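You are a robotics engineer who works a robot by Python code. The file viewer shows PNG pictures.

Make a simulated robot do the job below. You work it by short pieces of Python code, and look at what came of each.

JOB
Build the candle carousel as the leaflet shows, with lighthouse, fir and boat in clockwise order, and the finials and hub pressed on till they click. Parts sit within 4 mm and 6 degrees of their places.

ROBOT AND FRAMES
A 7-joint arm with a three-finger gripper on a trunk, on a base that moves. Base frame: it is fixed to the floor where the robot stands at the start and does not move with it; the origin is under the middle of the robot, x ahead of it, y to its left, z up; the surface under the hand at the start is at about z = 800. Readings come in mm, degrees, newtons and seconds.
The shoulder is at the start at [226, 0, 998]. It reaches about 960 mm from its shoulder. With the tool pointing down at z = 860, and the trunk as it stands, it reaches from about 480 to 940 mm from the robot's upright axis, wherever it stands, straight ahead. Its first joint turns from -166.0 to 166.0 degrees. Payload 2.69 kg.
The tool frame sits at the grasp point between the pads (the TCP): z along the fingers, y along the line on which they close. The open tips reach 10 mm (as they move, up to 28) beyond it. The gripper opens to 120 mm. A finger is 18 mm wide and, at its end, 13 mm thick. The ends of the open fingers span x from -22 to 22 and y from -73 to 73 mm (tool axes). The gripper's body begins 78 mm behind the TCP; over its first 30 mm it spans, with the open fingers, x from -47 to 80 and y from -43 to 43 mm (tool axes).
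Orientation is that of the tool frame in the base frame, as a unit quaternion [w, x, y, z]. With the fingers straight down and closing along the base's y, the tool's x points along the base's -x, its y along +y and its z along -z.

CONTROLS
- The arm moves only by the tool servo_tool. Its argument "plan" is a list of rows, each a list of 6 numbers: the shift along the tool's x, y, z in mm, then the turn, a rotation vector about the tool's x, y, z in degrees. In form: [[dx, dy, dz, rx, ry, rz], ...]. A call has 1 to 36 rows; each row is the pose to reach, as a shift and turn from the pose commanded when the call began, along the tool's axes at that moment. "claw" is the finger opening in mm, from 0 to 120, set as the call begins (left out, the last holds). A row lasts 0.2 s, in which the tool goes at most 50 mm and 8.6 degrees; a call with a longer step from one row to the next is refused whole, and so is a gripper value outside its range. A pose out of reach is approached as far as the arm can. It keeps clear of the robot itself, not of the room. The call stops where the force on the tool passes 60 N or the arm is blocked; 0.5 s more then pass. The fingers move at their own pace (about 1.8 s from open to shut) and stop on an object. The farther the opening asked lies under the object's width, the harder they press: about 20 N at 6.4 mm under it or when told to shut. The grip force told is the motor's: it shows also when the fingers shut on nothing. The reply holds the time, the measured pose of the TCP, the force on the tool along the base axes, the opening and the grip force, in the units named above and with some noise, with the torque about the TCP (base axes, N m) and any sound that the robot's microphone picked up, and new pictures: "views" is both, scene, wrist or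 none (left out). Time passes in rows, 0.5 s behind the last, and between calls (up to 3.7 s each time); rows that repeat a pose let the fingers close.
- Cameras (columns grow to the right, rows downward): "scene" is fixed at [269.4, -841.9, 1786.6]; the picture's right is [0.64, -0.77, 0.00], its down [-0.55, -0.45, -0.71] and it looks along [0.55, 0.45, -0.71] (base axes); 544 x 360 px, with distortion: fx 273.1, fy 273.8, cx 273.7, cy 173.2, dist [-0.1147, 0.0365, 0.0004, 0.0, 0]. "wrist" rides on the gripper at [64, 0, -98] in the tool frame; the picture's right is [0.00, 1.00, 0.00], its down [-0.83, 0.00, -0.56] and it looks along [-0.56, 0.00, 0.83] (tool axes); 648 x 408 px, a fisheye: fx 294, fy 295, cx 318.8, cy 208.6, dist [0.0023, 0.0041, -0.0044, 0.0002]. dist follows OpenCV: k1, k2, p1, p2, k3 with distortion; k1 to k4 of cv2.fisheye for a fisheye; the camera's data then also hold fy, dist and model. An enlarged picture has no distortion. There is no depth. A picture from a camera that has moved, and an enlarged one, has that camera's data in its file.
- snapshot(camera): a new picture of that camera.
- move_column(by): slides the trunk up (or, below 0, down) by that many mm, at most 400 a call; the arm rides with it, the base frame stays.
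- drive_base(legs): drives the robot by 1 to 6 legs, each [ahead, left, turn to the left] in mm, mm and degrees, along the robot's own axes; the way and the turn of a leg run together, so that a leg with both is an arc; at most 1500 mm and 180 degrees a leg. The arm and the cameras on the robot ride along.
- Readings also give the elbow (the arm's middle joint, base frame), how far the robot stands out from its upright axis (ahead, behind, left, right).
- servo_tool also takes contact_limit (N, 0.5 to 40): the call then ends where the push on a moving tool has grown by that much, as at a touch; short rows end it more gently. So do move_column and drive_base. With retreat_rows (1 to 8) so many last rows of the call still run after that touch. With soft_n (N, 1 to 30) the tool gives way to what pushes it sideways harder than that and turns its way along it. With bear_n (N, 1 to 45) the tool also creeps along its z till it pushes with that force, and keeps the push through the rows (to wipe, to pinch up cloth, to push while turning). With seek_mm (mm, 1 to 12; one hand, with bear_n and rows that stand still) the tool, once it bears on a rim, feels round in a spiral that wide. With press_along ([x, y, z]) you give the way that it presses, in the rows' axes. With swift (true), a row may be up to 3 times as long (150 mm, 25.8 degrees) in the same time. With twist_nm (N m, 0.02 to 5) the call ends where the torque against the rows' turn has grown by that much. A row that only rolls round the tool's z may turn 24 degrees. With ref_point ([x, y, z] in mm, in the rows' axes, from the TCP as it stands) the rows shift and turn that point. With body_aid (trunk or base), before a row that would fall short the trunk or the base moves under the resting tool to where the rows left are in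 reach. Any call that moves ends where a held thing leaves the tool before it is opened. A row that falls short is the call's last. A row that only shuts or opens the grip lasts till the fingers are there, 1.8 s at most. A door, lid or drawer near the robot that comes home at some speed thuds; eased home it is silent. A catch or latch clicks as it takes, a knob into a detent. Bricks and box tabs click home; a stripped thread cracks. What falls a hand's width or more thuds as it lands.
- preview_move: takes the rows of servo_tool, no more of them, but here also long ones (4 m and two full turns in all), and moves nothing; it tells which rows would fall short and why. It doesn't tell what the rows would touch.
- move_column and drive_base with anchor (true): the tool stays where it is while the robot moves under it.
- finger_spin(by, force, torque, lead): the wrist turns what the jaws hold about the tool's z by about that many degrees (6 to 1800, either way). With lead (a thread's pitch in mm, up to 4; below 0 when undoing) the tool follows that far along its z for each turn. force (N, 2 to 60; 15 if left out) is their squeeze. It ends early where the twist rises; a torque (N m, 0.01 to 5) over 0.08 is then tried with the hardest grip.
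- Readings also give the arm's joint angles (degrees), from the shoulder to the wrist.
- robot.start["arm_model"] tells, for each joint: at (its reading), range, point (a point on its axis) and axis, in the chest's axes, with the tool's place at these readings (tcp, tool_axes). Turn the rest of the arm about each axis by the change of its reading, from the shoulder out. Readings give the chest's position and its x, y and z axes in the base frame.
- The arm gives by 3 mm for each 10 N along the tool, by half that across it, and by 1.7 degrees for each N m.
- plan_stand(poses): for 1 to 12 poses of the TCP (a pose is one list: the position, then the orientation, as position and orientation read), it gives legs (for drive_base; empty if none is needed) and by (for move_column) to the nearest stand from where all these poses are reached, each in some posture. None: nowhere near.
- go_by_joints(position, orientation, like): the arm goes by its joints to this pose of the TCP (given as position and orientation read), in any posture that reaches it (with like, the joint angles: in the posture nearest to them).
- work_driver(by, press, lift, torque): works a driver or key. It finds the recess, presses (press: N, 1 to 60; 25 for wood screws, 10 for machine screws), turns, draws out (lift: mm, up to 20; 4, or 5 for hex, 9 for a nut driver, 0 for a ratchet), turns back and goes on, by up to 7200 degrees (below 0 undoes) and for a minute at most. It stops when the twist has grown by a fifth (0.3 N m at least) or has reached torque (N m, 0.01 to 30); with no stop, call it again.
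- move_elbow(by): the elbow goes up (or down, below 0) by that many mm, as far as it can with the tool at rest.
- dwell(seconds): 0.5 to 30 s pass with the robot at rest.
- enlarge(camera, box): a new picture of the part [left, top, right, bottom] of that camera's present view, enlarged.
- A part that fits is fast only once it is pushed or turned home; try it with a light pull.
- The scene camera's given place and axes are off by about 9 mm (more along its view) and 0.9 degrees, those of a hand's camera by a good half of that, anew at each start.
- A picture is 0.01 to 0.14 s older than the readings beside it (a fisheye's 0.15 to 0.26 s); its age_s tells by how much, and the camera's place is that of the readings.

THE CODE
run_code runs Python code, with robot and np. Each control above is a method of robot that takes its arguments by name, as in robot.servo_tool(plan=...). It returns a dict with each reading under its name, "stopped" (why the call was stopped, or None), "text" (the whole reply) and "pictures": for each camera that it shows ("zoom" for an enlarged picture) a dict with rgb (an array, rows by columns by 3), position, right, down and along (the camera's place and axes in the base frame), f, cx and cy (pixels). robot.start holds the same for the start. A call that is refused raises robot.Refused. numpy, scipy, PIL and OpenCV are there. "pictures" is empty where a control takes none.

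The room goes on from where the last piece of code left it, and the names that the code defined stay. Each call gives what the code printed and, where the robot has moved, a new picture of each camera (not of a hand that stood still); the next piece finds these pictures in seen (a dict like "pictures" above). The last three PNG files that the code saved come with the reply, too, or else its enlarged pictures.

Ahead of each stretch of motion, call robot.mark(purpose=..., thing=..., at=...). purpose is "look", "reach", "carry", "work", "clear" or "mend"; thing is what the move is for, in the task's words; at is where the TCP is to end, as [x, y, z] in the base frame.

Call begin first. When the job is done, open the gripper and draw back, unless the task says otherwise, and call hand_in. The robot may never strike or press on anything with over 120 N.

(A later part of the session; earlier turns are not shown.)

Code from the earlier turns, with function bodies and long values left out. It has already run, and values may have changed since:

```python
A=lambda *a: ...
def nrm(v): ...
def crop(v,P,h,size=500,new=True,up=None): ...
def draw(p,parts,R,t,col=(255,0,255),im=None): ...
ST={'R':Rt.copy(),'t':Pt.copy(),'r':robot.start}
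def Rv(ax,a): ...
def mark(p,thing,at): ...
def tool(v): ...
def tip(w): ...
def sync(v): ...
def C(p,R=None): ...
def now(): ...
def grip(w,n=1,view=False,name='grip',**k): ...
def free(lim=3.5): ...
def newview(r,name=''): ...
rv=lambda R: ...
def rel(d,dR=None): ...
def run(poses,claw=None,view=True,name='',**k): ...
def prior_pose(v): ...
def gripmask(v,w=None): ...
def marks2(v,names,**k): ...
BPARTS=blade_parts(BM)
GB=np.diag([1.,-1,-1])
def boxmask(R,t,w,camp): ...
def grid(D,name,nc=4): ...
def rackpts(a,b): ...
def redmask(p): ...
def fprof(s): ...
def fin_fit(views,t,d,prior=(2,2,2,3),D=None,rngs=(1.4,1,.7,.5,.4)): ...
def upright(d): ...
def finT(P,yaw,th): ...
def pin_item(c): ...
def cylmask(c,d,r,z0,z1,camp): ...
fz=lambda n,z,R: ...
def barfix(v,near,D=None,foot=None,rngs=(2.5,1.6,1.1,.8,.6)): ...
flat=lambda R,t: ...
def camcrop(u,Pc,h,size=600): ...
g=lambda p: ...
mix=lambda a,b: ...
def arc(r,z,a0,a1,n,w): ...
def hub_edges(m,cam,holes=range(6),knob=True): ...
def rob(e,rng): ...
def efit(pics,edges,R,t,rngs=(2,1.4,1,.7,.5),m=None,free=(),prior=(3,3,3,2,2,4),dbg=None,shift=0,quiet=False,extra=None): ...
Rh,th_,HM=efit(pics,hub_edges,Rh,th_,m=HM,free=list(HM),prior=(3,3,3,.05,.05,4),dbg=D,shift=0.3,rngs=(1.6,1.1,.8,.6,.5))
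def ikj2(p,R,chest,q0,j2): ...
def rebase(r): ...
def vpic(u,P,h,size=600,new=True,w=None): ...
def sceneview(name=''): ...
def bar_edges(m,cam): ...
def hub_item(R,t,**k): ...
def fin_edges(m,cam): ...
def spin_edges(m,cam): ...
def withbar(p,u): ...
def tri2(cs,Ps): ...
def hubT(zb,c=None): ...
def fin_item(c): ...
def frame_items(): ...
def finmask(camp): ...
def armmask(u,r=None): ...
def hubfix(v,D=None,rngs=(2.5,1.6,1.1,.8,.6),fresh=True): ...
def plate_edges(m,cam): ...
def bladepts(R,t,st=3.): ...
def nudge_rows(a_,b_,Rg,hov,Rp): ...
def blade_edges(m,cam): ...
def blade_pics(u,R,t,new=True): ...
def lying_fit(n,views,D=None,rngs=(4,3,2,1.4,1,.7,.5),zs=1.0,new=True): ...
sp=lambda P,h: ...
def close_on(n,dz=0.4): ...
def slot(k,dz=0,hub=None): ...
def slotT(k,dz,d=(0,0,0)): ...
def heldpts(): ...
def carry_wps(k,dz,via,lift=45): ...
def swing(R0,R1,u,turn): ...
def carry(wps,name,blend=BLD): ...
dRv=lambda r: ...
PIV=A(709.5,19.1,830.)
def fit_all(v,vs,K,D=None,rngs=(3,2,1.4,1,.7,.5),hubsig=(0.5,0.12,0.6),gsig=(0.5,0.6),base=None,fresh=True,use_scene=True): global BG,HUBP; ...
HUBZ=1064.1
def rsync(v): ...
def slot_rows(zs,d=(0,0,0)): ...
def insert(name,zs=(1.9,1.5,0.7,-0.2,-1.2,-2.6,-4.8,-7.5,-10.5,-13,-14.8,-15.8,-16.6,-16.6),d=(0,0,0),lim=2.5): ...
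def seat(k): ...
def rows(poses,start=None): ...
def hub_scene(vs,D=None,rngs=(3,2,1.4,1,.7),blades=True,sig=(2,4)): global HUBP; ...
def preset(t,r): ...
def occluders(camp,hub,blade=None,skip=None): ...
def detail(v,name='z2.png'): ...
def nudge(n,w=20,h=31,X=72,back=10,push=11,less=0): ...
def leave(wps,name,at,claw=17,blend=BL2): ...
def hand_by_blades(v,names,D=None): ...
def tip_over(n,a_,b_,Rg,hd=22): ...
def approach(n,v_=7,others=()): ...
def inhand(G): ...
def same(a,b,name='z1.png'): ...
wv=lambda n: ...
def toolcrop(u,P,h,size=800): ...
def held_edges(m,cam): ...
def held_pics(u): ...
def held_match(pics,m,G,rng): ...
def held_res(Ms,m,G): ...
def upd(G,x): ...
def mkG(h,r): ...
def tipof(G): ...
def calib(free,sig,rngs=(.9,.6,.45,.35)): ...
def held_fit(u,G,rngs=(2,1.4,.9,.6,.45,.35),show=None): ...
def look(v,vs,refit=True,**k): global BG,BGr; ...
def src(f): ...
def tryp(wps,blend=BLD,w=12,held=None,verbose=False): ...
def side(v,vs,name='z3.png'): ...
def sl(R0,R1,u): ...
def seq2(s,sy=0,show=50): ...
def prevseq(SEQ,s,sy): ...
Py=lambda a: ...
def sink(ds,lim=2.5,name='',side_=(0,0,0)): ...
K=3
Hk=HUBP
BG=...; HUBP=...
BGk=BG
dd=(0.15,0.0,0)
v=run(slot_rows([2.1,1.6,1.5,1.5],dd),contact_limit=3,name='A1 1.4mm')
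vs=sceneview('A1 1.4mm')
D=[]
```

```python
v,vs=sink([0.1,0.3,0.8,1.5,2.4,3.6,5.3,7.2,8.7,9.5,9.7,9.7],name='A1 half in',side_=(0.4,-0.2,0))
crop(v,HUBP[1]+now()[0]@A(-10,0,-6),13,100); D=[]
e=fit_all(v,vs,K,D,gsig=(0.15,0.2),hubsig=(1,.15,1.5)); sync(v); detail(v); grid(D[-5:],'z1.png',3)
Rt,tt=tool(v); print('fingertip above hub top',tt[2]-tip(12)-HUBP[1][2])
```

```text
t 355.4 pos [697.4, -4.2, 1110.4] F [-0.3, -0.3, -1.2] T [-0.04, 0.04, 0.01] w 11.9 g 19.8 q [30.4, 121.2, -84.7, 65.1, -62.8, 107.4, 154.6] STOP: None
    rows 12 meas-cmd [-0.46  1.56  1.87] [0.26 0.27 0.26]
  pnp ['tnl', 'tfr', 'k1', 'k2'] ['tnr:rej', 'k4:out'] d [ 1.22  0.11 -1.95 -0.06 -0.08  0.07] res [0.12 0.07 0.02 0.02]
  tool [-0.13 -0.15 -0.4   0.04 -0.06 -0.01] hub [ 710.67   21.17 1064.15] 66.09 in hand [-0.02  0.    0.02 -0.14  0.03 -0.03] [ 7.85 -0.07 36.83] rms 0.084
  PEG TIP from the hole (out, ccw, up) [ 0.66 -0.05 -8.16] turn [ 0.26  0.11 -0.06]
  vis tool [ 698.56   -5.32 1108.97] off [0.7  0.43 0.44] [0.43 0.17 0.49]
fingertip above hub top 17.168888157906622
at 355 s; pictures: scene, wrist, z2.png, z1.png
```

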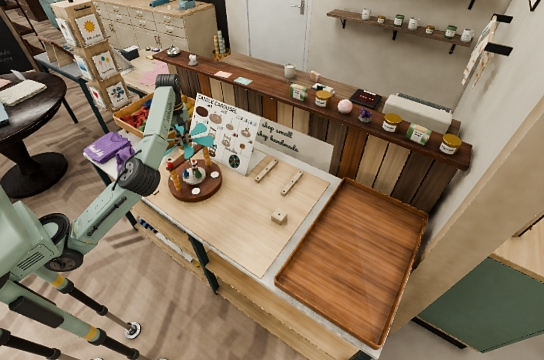

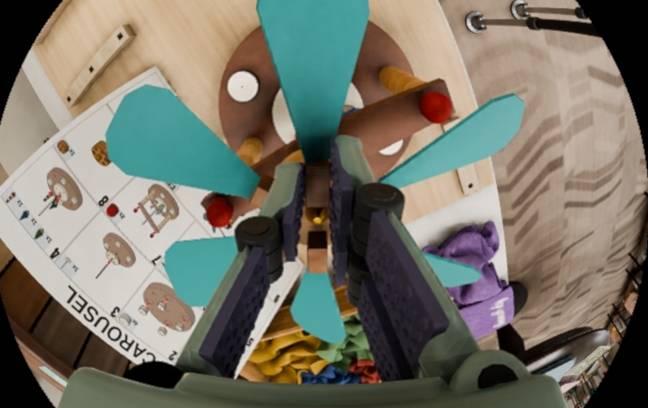

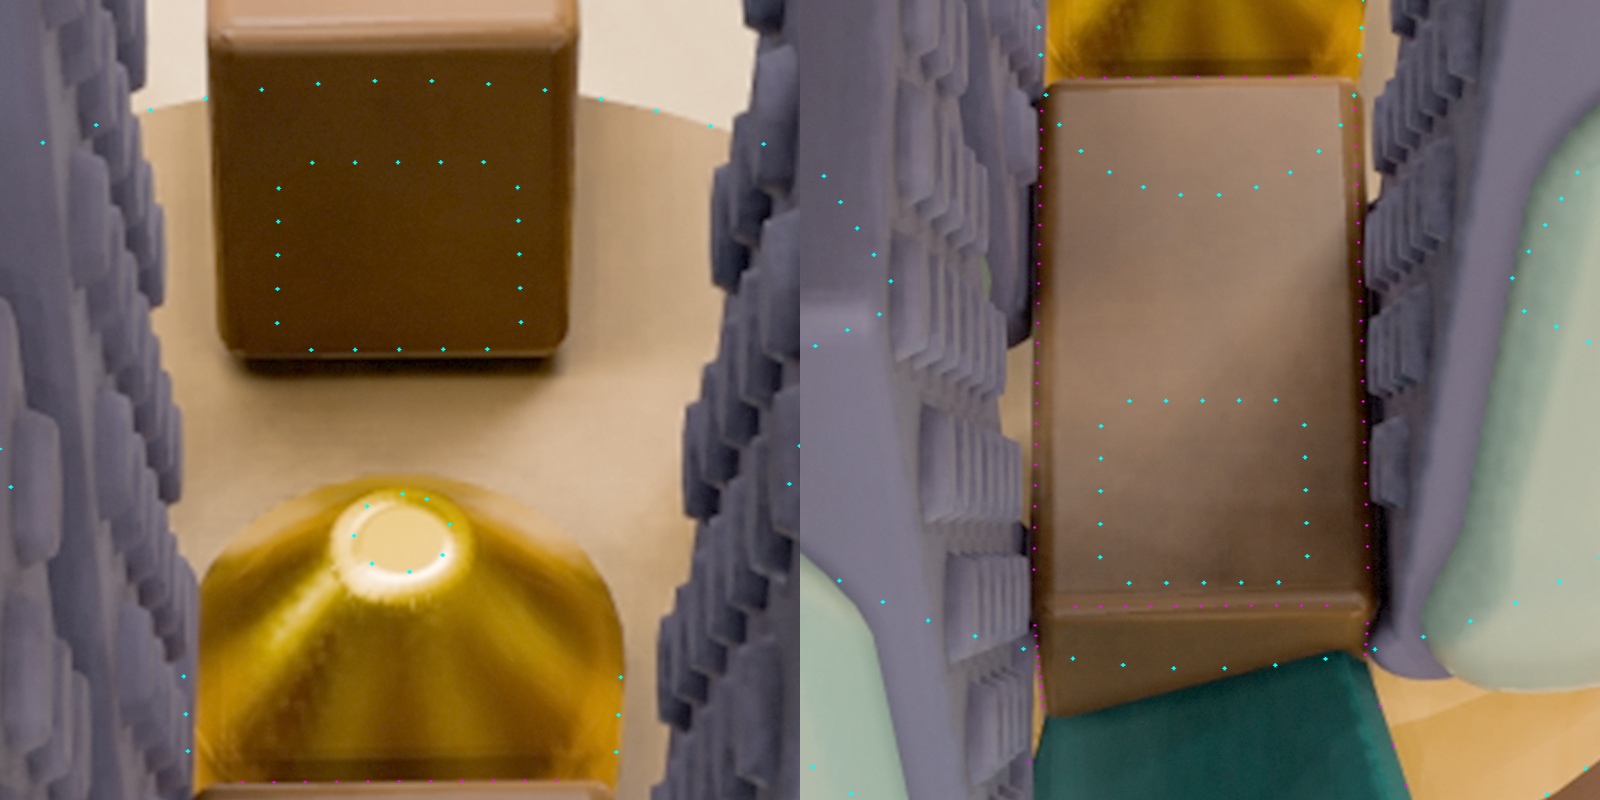

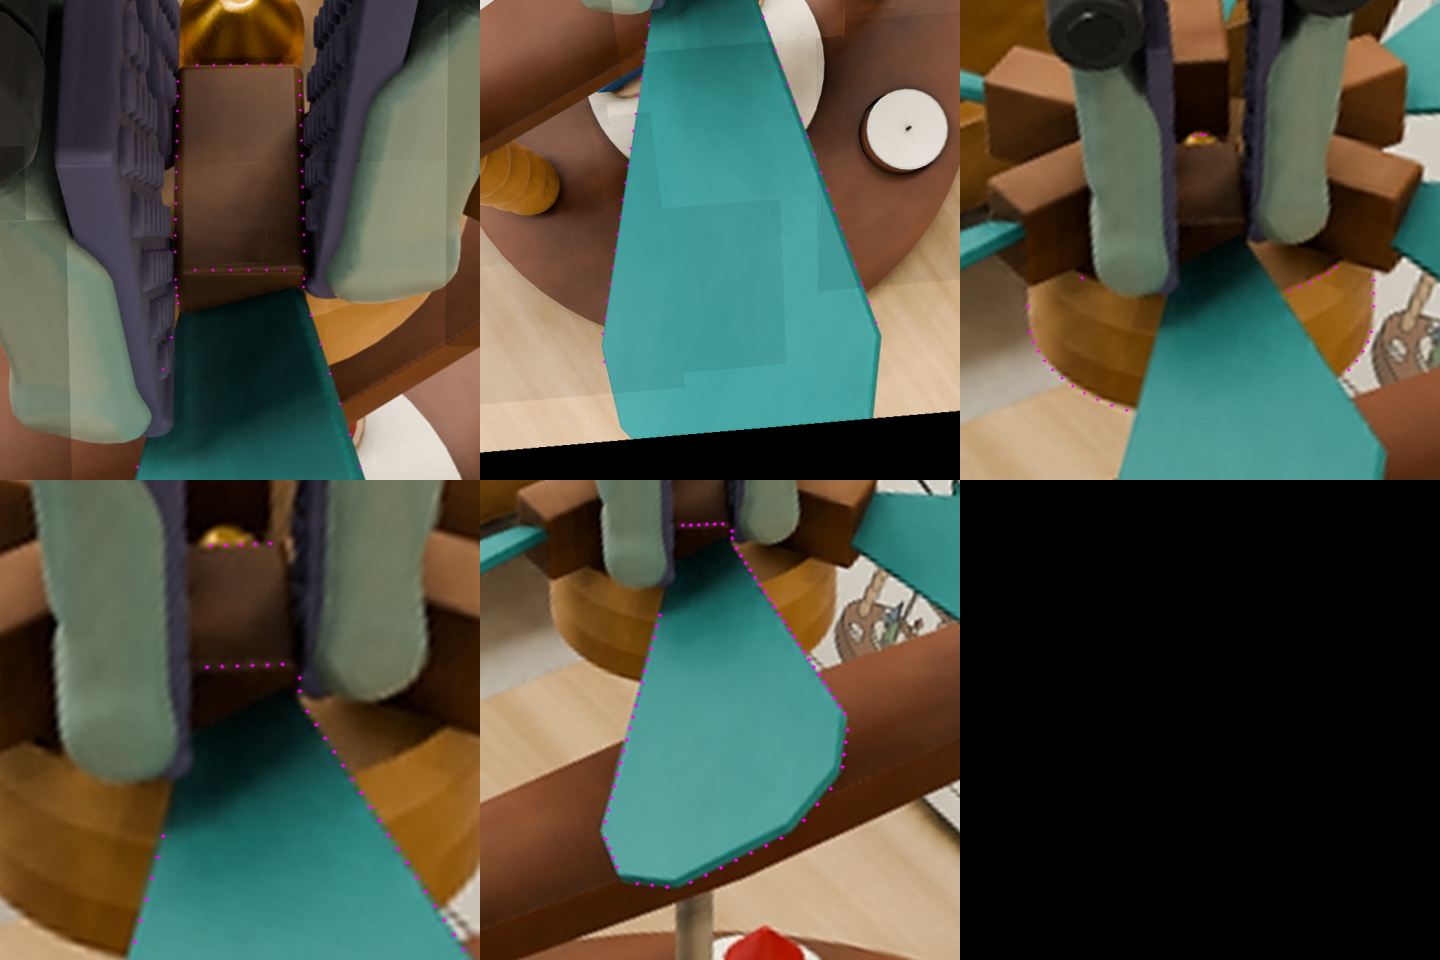

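```python
Rt,tt=tool(v); Rb3,tb3=Rt@BG[0],tt+Rt@BG[1]
mark('clear','blade',now()[1]); v=grip(17,view=True,name='A1 open'); vs=sceneview('A1 open')
prior_pose(v); marks2(v,['tnl','tnr','tfl','tfr','k1','k2','k4'])
Rs,ts=slot(K,-15.85)
grid([draw(crop(u,ts+Rs@A(x,0,10),h,700),BPARTS,Rs,ts) for u in (v,vs) for x,h in ((5,28),(60,60))],'z1.png')
```

```text
t 356.0 pos [697.4, -4.2, 1110.5] F [0.0, -0.02, 0.35] T [0.02, -0.01, -0.03] w 17.6 g 0.0 q [30.4, 121.2, -84.7, 65.1, -62.8, 107.4, 154.6] STOP: None
    rows 1 meas-cmd [-0.46  1.56  1.97] [0.41 0.24 0.26]
  pnp ['tnl', 'tfr', 'k1', 'k2'] ['tnr:rej', 'k4:out'] d [ 0.72  0.48 -1.73 -0.1  -0.05  0.09] res [0.11 0.08 0.04 0.03]
at 356 s; pictures: scene, wrist, z1.png
```

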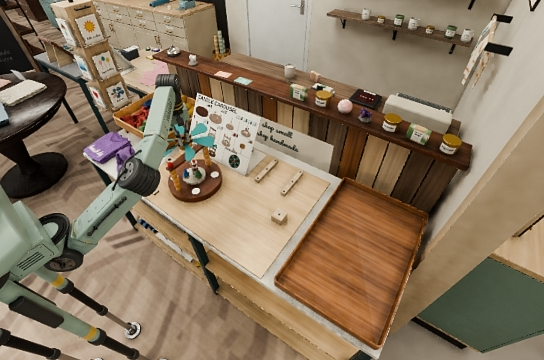

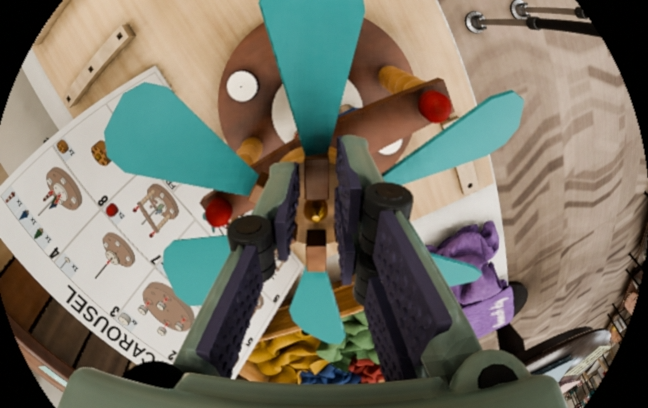

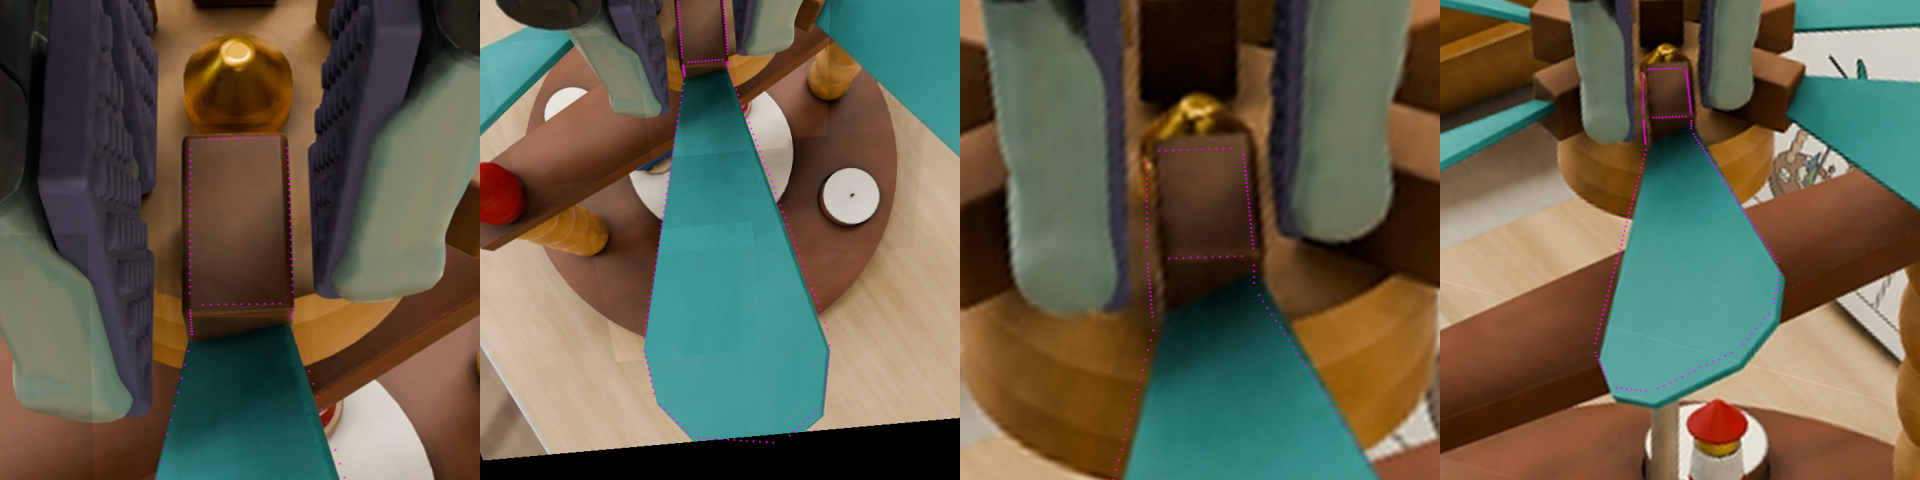

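```python
Rt,tt=tool(v); gm=gripmask(v); am=armmask(vs,v.read); bm=boxmask(Rt,tt,v.read['gripper_width'],vs.t)
R,t=Rs@Rv(A(0,1,0),3.5),ts+A(0,0,2); D=[]
for it in range(2):
    pics=[]
    for u in (v,vs):
        ps_=blade_pics(u,R,t)
        for p in ps_: p['vis']=(lambda f,g:lambda Q:f(Q)&g(Q))(p['vis'],occluders(u.t,HUBP))
        pics+=ps_
    D=[]; R,t=efit(pics,blade_edges,R,t,rngs=(3,2,1.4,1,.7,.5) if it==0 else (1,.7,.5),prior=(3,3,3,3,3,3),dbg=D)
    print('off',(t-ts)@Rs,'turn',rv(Rs.T@R),'tip',(t+R@A(0,0,-15.85)-ts)@Rs)
grid(D,'z1.png')
```

```text
efit [ 700.55   -0.75 1073.11] az -113.43 tilt [-2.59 -5.2 ] rms 0.097 n [53, 56, 73, 90]  
off [ 3.24 -0.38  8.7 ] turn [0.33 6.42 0.46] tip [ 1.47 -0.29 -7.05]
  efit [ 700.37   -1.01 1073.72] az -113.41 tilt [-2.6  -5.45] rms 0.087 n [55, 62, 70, 90]  
off [ 3.56 -0.43  9.3 ] turn [0.24 6.65 0.49] tip [ 1.72 -0.37 -6.44]
at 356 s; pictures: z1.png
```

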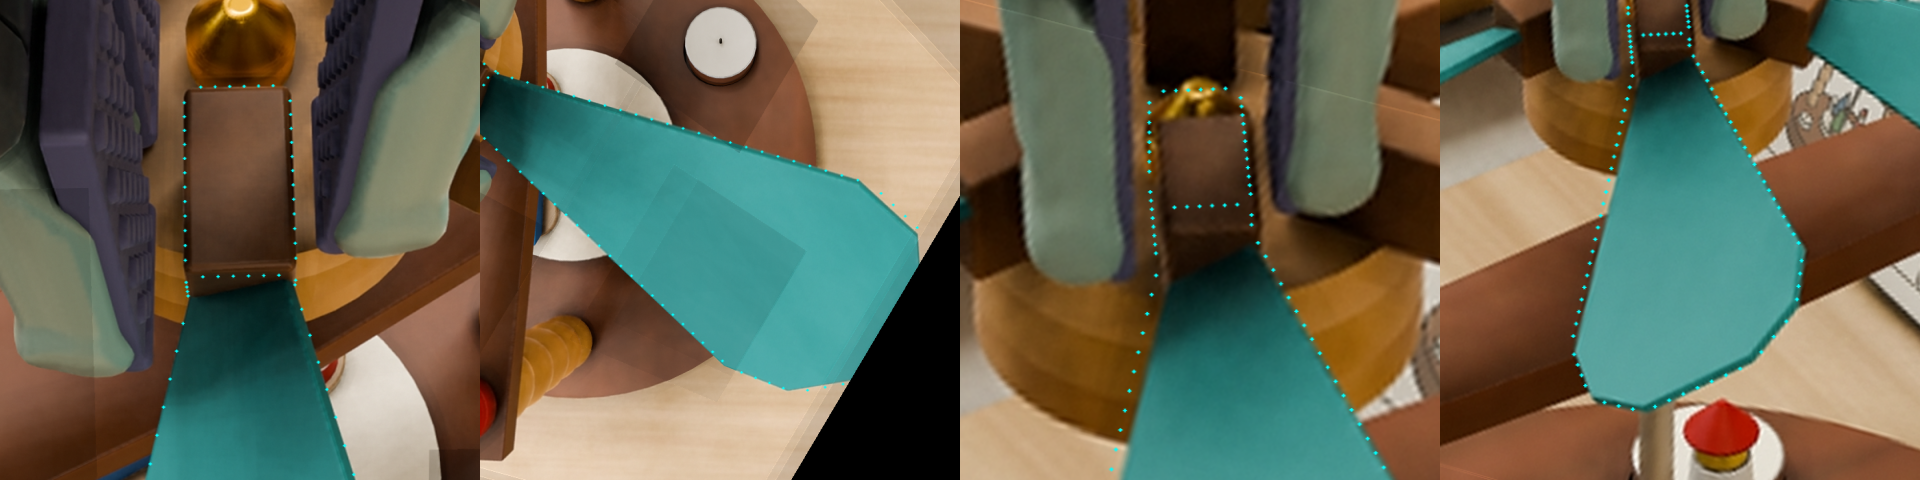

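```python
H0=HUBP
def hubfit2(v,vs,blade,D=None):
    global HUBP
    Rt,tt=tool(v); gm=gripmask(v); am=armmask(vs,v.read); bm=boxmask(Rt,tt,v.read['gripper_width'],vs.t); Rh,th=HUBP
    for it in range(2):
        p=vpic(vs,th-A(0,0,6),42,700); oc=occluders(vs.t,(Rh,th),blade); p['vis']=(lambda oc:lambda Q:am(Q)&bm(Q,1)&oc(Q))(oc)
        p2=vpic(v,th-A(0,0,2),36,700); oc2=occluders(v.t,(Rh,th),blade); p2['vis']=(lambda oc:lambda Q:gm(Q,0.5)&oc(Q))(oc2)
        Rh,th=efit([p,p2],lambda m,c:hub_edges(m,c,holes=[]),Rh,th,m=HM,rngs=(3,2,1.4,1,.7) if it==0 else (1,.7),prior=(3,3,.2,1,1,.05),dbg=D if it else None,extra=lambda R,t:np.r_[0.3*(t[2]-HUBZ)/0.08,0.3*(R[:,2]-nrm(t-PIV))[:2]*57.3/0.15])
    HUBP=(Rh,th)
D=[]; hubfit2(v,vs,(Rs@Rv(A(0,1,0),6),ts+A(0,0,5)),D); print((HUBP[1]-H0[1])@Rs)
Rs,ts=slot(K,-15.85)
for h0 in (2,5,7):
    R,t=Rs@Rv(A(0,1,0),6),ts+A(0,0,h0)+Rs[:,0]*(0.5+h0*.1)
    pics=[]
    for u in (v,vs):
        ps_=blade_pics(u,R,t)
        for p in ps_: p['vis']=(lambda f,g:lambda Q:f(Q)&g(Q))(p['vis'],occluders(u.t,HUBP))
        pics+=ps_
    D2=[]; R,t=efit(pics,blade_edges,R,t,rngs=(2,1.4,1,.7,.5),prior=(3,3,3,3,3,3),dbg=D2,quiet=False,extra=lambda R,t:0.3*((t+R@A(0,0,-(15.85+((t-ts)@Rs)[2])/2)-ts)@Rs)[:2]/0.2)
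    print('off',(t-ts)@Rs,'turn',rv(Rs.T@R),'tip',(t+R@A(0,0,-15.85)-ts)@Rs)
    if h0==5: D+=D2; LAST=(R,t)
grid(D,'z1.png',3)
```

```text
efit [ 710.6    20.31 1064.1 ] az 66.09 tilt [0.25 0.29] rms 0.052 n [40, 29]  
  efit [ 710.62   20.32 1064.1 ] az 66.09 tilt [0.25 0.28] rms 0.052 n [39, 30]  
[ 0.79  0.3  -0.06]
  efit [ 701.78    0.41 1068.26] az -113.34 tilt [-2.64 -2.95] rms 0.102 n [55, 62, 73, 87]  
off [ 0.83 -0.02  4.03] turn [1.36 4.13 0.53] tip [ -0.31   0.35 -11.78]
  efit [ 701.41   -0.   1071.36] az -113.63 tilt [-3.46 -4.36] rms 0.111 n [55, 65, 71, 88]  
off [ 1.37 -0.2   7.11] turn [1.53 5.76 0.21] tip [-0.22  0.22 -8.65]
  efit [ 701.4    -0.08 1071.47] az -113.59 tilt [-3.65 -4.41] rms 0.111 n [55, 70, 70, 91]  
off [ 1.45 -0.17  7.23] turn [1.68 5.87 0.24] tip [-0.18  0.29 -8.53]
at 356 s; pictures: z1.png
```

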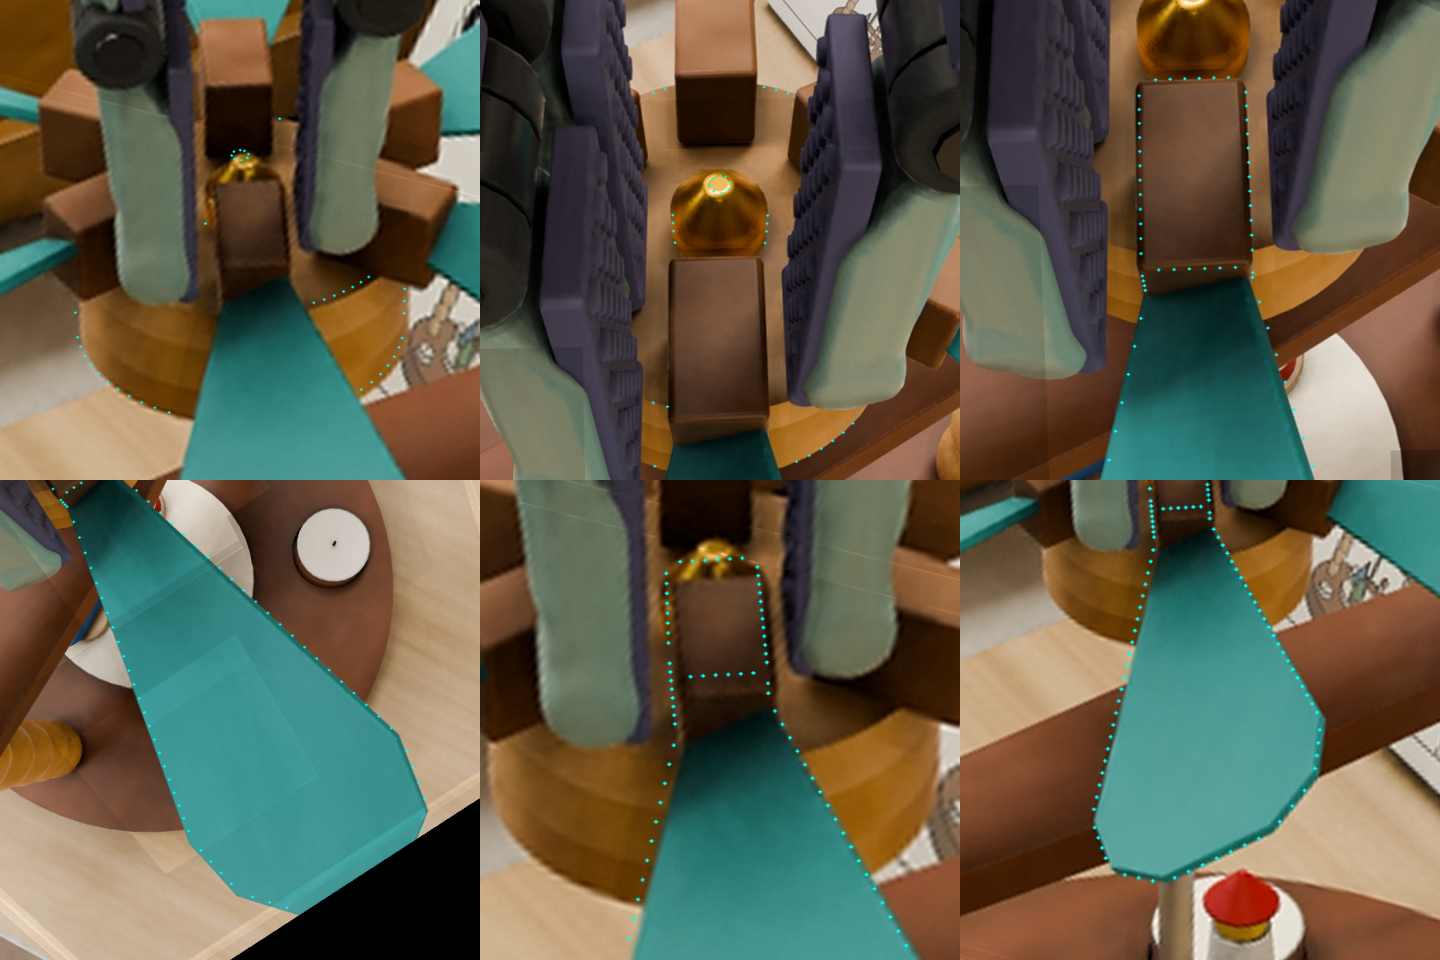

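```python
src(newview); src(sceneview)
r=robot.snapshot(camera='wrist'); print(r.get('clock'), r['pictures']['wrist'].get('age_s'))
```

```text
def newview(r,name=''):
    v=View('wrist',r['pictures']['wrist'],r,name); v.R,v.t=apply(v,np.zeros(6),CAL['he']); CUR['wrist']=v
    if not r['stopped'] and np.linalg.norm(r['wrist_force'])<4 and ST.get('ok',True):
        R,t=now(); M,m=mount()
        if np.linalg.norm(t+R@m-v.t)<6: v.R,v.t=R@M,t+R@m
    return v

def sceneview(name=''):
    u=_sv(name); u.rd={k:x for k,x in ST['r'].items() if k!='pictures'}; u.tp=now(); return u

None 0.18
at 356 s; pictures: none, as the robot has not moved
```

```python
r2=dict(ST['r']); r2['pictures']=r['pictures']; vold,vsold=v,vs
v=newview(r2,'A1 open 2'); vs=sceneview('A1 open 2')
prior_pose(v); marks2(v,['tnl','tnr','tfl','tfr','k1','k2','k4'])
D=[]; hubfit2(v,vs,(Rs@Rv(A(0,1,0),6),ts+A(0,0,5)),D)
Rs,ts=slot(K,-15.85)
for h0 in (1,3,5,7):
    R,t=Rs@Rv(A(0,1,0),3+h0*.4),ts+A(0,0,h0)+Rs[:,0]*(0.5+h0*.1)
    pics=[]
    for u in (v,vs):
        ps_=blade_pics(u,R,t)
        for p in ps_: p['vis']=(lambda f,g:lambda Q:f(Q)&g(Q))(p['vis'],occluders(u.t,HUBP))
        pics+=ps_
    D2=[]; R,t=efit(pics,blade_edges,R,t,rngs=(2,1.4,1,.7,.5),prior=(3,3,3,3,3,3),dbg=D2,quiet=False,extra=lambda R,t:0.3*((t+R@A(0,0,-(15.85+((t-ts)@Rs)[2])/2)-ts)@Rs)[:2]/0.2)
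    print('off',(t-ts)@Rs,'turn',rv(Rs.T@R),'tip',(t+R@A(0,0,-15.85)-ts)@Rs)
    if h0==3: D+=D2; LAST=(R,t)
grid(D,'z1.png',3)
grid([crop(u,ts+A(0,0,10),30,600,new=False)['rgb'] for u in (vold,v,vsold,vs)],'z2.png')
```

```text
pnp ['tnl', 'tfr', 'k1', 'k2'] ['tnr:rej', 'k4:out'] d [ 0.72  0.42 -1.55 -0.12 -0.04  0.11] res [0.1  0.04 0.04 0.03]
  efit [ 710.77   20.29 1064.1 ] az 66.09 tilt [0.29 0.26] rms 0.054 n [41, 33]  
  efit [ 710.88   20.23 1064.1 ] az 66.09 tilt [0.31 0.24] rms 0.054 n [41, 33]  
  efit [ 701.92    0.41 1068.27] az -113.51 tilt [-2.95 -2.89] rms 0.101 n [55, 62, 74, 91]  
off [ 0.79 -0.17  4.04] turn [1.73 4.18 0.35] tip [ -0.37   0.31 -11.76]
  efit [ 701.71    0.12 1070.4 ] az -113.63 tilt [-3.79 -3.8 ] rms 0.107 n [55, 66, 73, 90]  
off [ 1.15 -0.26  6.17] turn [2.13 5.37 0.19] tip [-0.33  0.33 -9.6 ]
  efit [ 701.87    0.18 1069.61] az -113.7 tilt [-3.37 -3.54] rms 0.103 n [55, 68, 71, 92]  
off [ 1.03 -0.13  5.38] turn [1.84 4.95 0.15] tip [ -0.34   0.38 -10.4 ]
  efit [ 701.57   -0.04 1071.36] az -113.61 tilt [-4.02 -4.21] rms 0.107 n [55, 73, 71, 91]  
off [ 1.35 -0.32  7.13] turn [2.17 5.83 0.2 ] tip [-0.26  0.27 -8.63]
at 356 s; pictures: z1.png, z2.png
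```

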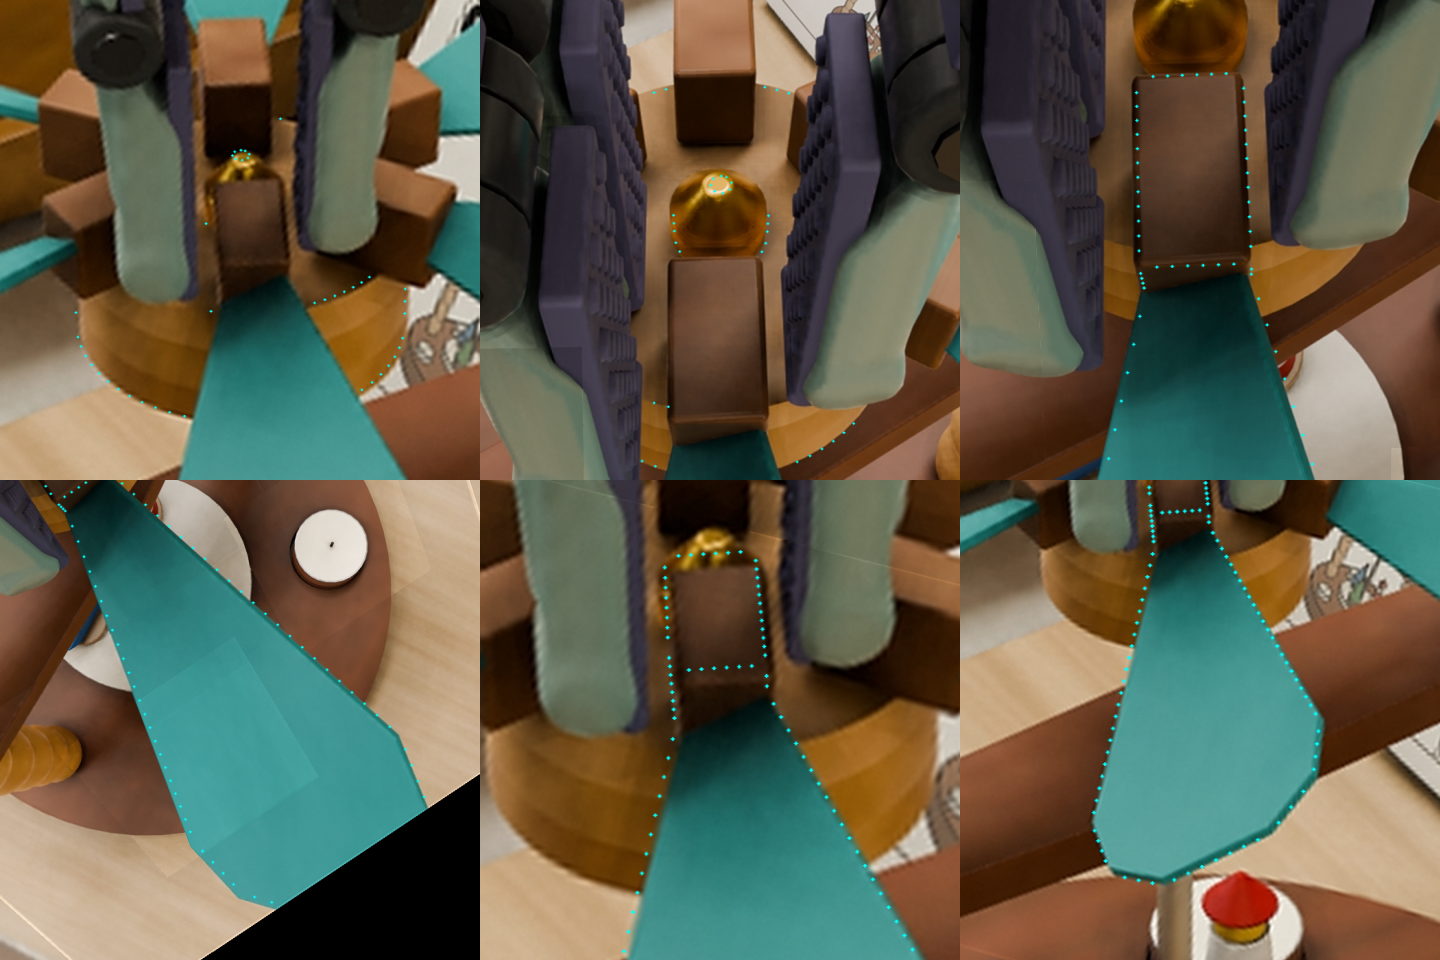

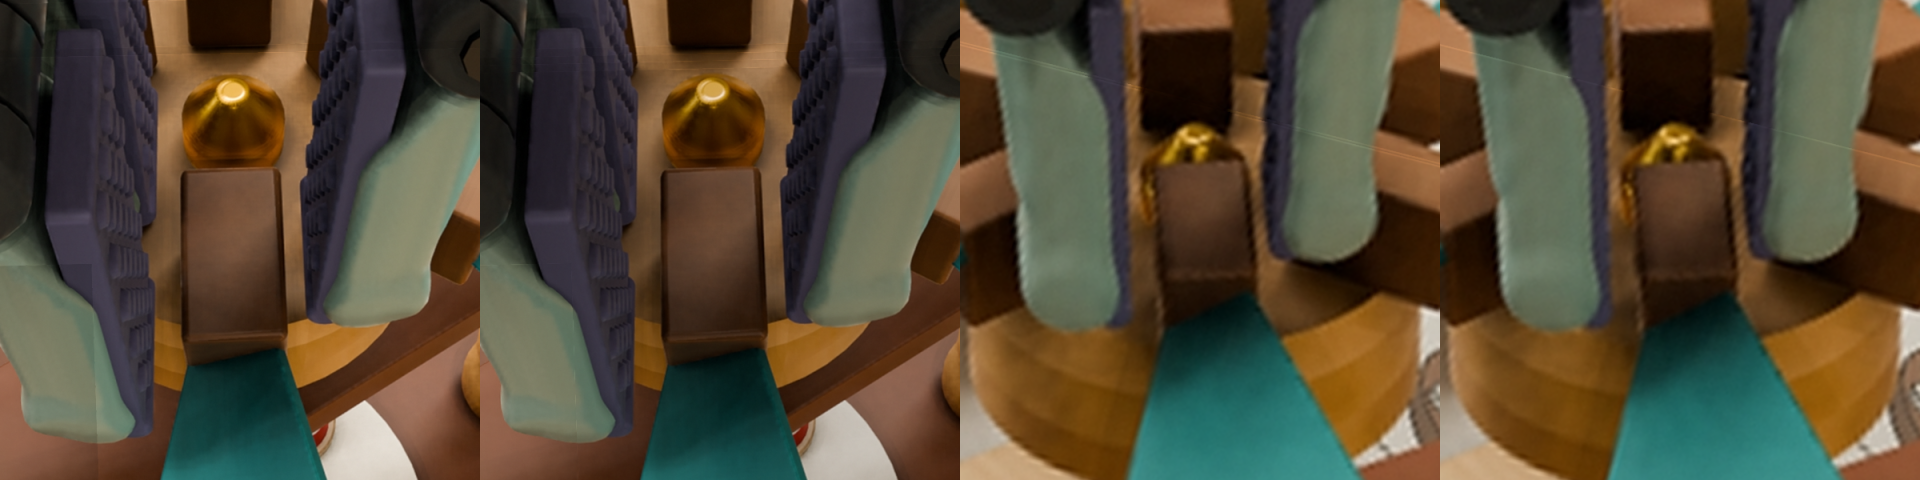

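```python
mark('clear','blade',now()[1]+A(0,0,11))
v=run([rel([0,0,3]),rel([0,0,8]),rel([0,0,11]),rel([0,0,11])],name='A1 up'); free(); vs=sceneview('A1 up')
prior_pose(v); marks2(v,['tnl','tnr','tfl','tfr','k1','k2','k4']); sync(v)
def lastfit(v,vs,hs=(1,3,6)):
    global LAST
    Rs,ts=slot(K,-15.85); D=[]; hubfit2(v,vs,(Rs@Rv(A(0,1,0),4),ts+A(0,0,3)),D)
    Rs,ts=slot(K,-15.85); best=None
    for h0 in hs:
        R,t=Rs@Rv(A(0,1,0),3+h0*.4),ts+A(0,0,h0)+Rs[:,0]*(0.5+h0*.1); pics=[]
        for u in (v,vs):
            ps_=blade_pics(u,R,t)
            for p in ps_: p['vis']=(lambda f,g:lambda Q:f(Q)&g(Q))(p['vis'],occluders(u.t,HUBP))
            pics+=ps_
        D2=[]; R,t=efit(pics,blade_edges,R,t,rngs=(2,1.4,1,.7,.5),prior=(3,3,3,3,3,3),dbg=D2,extra=lambda R,t:0.3*((t+R@A(0,0,-(15.85+((t-ts)@Rs)[2])/2)-ts)@Rs)[:2]/0.2)
        print('off',(t-ts)@Rs,'turn',rv(Rs.T@R),'tip',(t+R@A(0,0,-15.85)-ts)@Rs)
        if best is None: best=D2; LAST=(R,t)
    grid(D+best,'z1.png',3)
lastfit(v,vs)
```

```text
t 356.9 pos [699.7, -5.1, 1121.5] F [0.3, 0.7, 0.4] T [0.02, 0.02, 0.0] w 17.6 g 0.0 q [29.6, 121.9, -84.6, 63.1, -62.6, 108.6, 153.8] STOP: None
    rows 4 meas-cmd [1.84 0.66 1.97] [0.41 0.24 0.26]
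  pnp ['tnl', 'tfr', 'k1', 'k2'] ['tnr:rej', 'tfl:rej', 'k4:out'] d [-0.04 -0.36 -2.64  0.07 -0.04  0.16] res [0.13 0.05 0.03 0.02]
  vis tool [ 698.66   -4.93 1119.44] off [ 0.8   0.82 -0.09] [0.4  0.33 0.48]
  efit [ 711.37   19.52 1064.12] az 66.09 tilt [0.45 0.1 ] rms 0.039 n [55, 40]  
  efit [ 711.36   19.52 1064.13] az 66.09 tilt [0.45 0.11] rms 0.039 n [56, 43]  
  efit [ 702.28   -0.39 1068.74] az -113.99 tilt [-1.5  -3.32] rms 0.086 n [55, 72, 74, 90]  
off [ 0.92 -0.26  4.5 ] turn [ 0.4   3.92 -0.07] tip [ -0.17  -0.15 -11.31]
  efit [ 702.27   -0.34 1068.57] az -113.98 tilt [-1.46 -3.27] rms 0.086 n [55, 72, 73, 91]  
off [ 0.88 -0.29  4.33] turn [ 0.38  3.87 -0.06] tip [ -0.19  -0.18 -11.48]
  efit [ 702.25   -0.34 1068.53] az -113.97 tilt [-1.4  -3.29] rms 0.084 n [55, 71, 71, 93]  
off [ 0.89 -0.31  4.29] turn [ 0.32  3.86 -0.05] tip [ -0.18  -0.22 -11.52]
at 357 s; pictures: scene, wrist, z1.png
```

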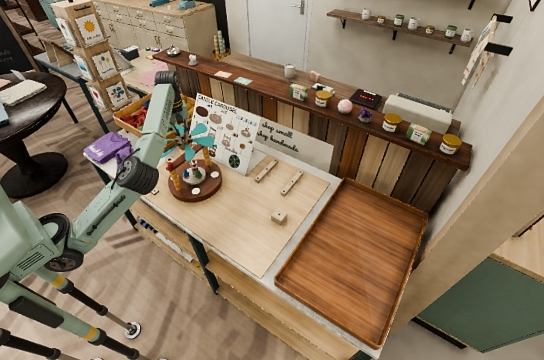

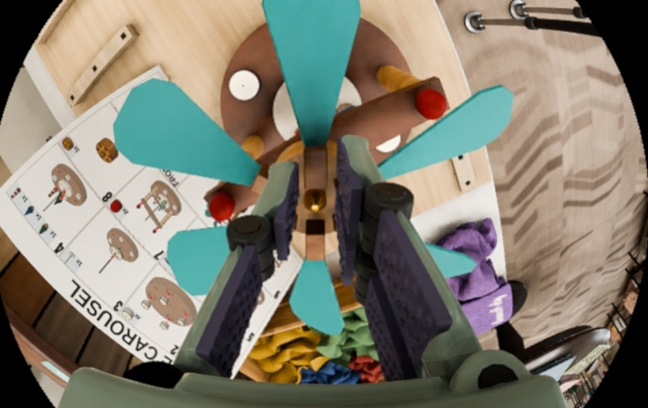

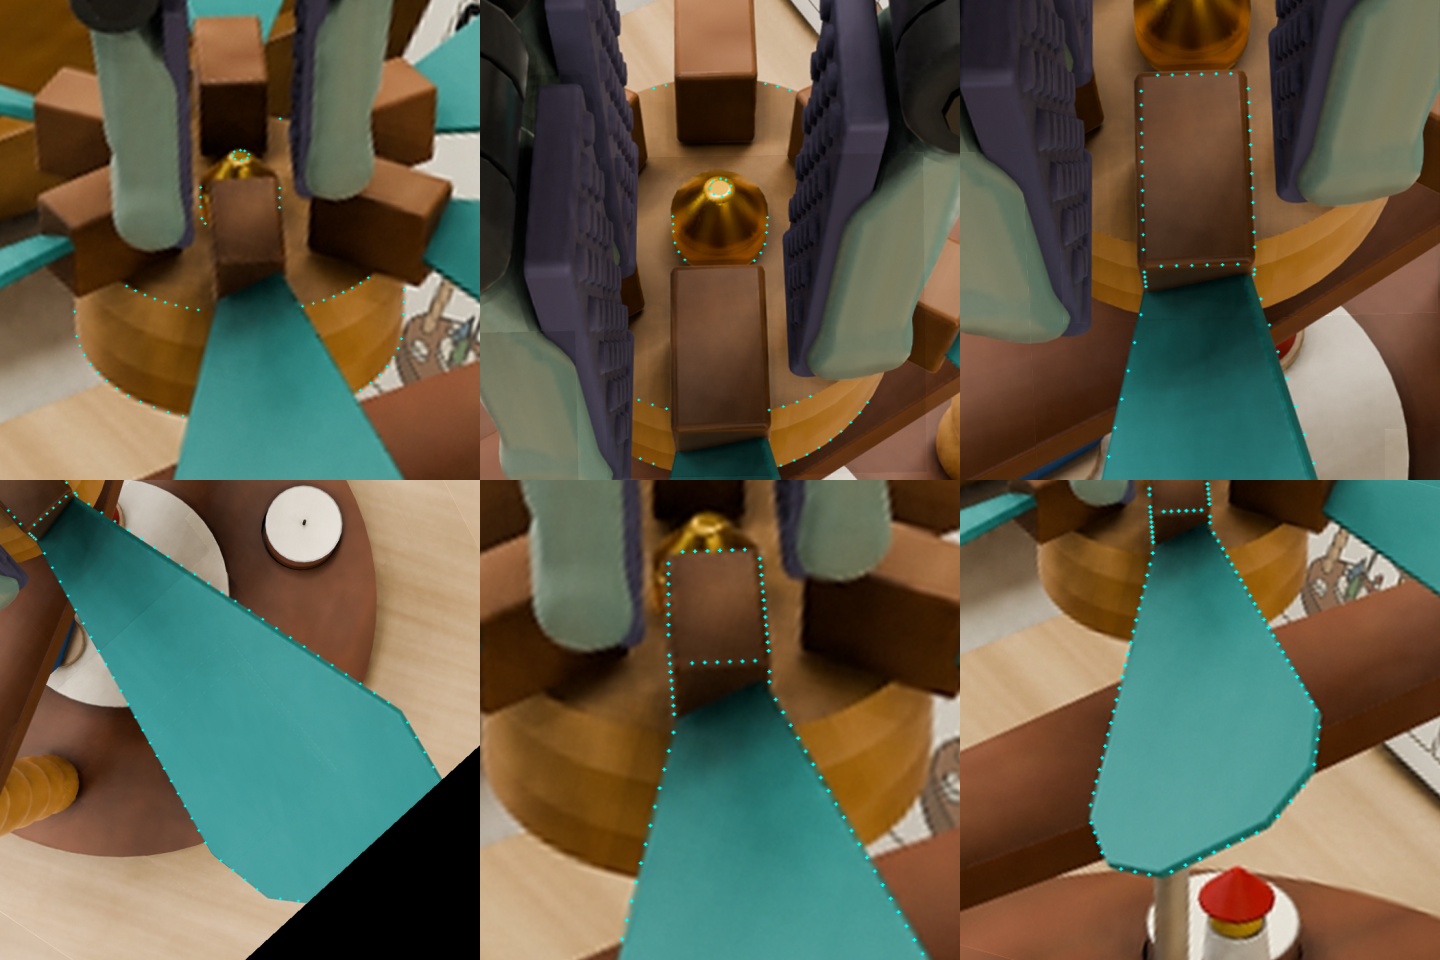

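```python
Rs,ts=slot(K,-15.85); R_,t_=now(); cur=(t_-ts)@Rs; print('hand over the slot',cur,'tips',cur[2]-tip(3))
tgt=lambda z:C(ts+Rs@A(6.5,2.3,z+tip(3)),R_)
zs=[27.5,26,24,22.2,20.8,19.7,18.7,17.7,16.8,16.0,15.3,15.3]
mark('work','blade',ts+Rs@A(6.5,2.3,16.9+tip(3)))
v=run([tgt(z) for z in zs],claw=3,contact_limit=3,name='A1 press'); vs=sceneview('A1 press')
prior_pose(v); marks2(v,['tnl','tnr','tfl','tfr','k1','k2','k4']); sync(v)
print('tips above hub top',((now()[1]-ts)@Rs)-A(0,0,tip(3)))
R,t=Rs@Rv(A(0,1,0),2.5),ts+A(0,0,1)
grid([draw(crop(vs,ts+Rs@A(x,0,10),h,700),BPARTS,R,t) for x,h in ((5,28),(60,60))],'z1.png')
```

```text
hand over the slot [ 6.79 -2.06 55.17] tips 28.119382261557156
t 359.5 pos [703.4, -6.4, 1109.5] F [0.1, 0.4, 0.8] T [-0.01, 0.01, -0.01] w 2.9 g 0.1 q [30.0, 120.9, -85.2, 64.0, -63.1, 107.4, 153.7] STOP: None
    rows 12 meas-cmd [1.54 0.89 2.82] [0.26 0.27 0.26]
  pnp ['tfr', 'k1', 'k2'] ['tnl:rej', 'tnr:rej', 'k4:out'] d [ 0.32 -0.13 -0.43 -0.02  0.03 -0.01] res [0.07 0.01 0.01]
  vis tool [ 702.92   -6.96 1108.47] off [1.06 0.32 1.79] [0.41 0.31 0.52]
tips above hub top [ 6.86  2.73 17.17]
at 360 s; pictures: scene, wrist, z1.png
```

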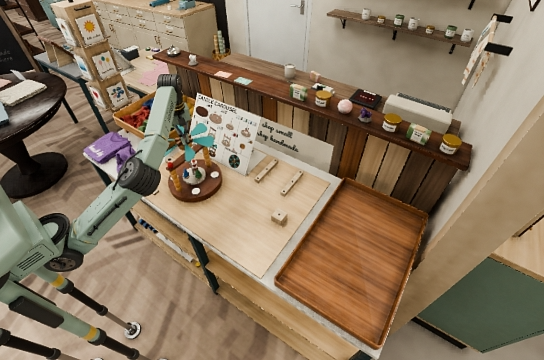

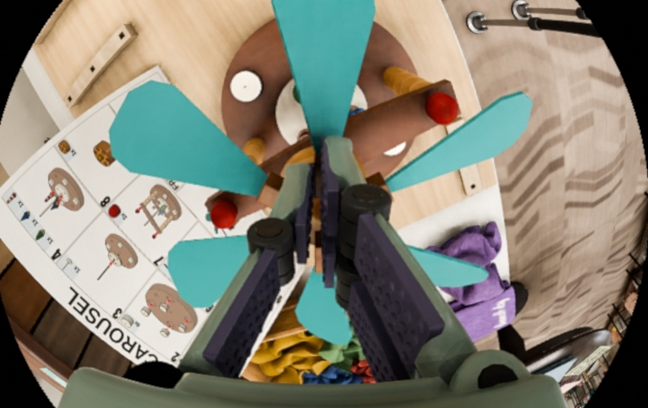

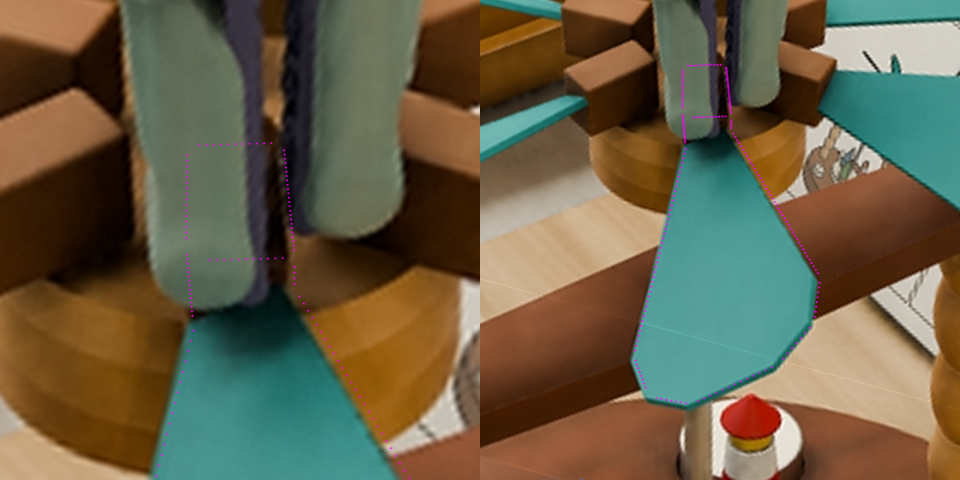

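```python
mark('work','blade',now()[1]-A(0,0,1))
v=run([rel([0,0,-d]) for d in (0.6,1.2,1.7,2.1,2.1)],contact_limit=3,name='A1 press2'); vs=sceneview('A1 press2')
prior_pose(v); marks2(v,['tnl','tnr','tfl','tfr','k1','k2','k4']); sync(v)
print('tips above hub top',((now()[1]-ts)@Rs)-A(0,0,tip(3)))
grid([draw(crop(vs,ts+Rs@A(x,0,10),h,700),BPARTS,R,t) for x,h in ((5,28),(60,60))],'z1.png')
```

```text
t 360.7 pos [702.8, -7.4, 1106.9] F [0.3, -0.7, 2.0] T [0.04, 0.02, -0.02] w 2.9 g 0.0 q [30.1, 120.8, -85.1, 64.3, -63.1, 107.3, 153.9] STOP: None
    rows 5 meas-cmd [ 0.94 -0.11  2.32] [0.41 0.24 0.26]
  pnp ['tfr', 'k1', 'k2'] ['tnl:rej', 'tnr:rej', 'k4:out'] d [-0.35 -0.14 -0.81  0.02  0.1   0.07] res [0.1  0.04 0.03]
  vis tool [ 702.81   -7.19 1107.49] off [0.94 0.09 2.91] [0.52 0.35 0.5 ]
tips above hub top [ 7.11  2.73 16.19]
at 361 s; pictures: scene, wrist, z1.png
```

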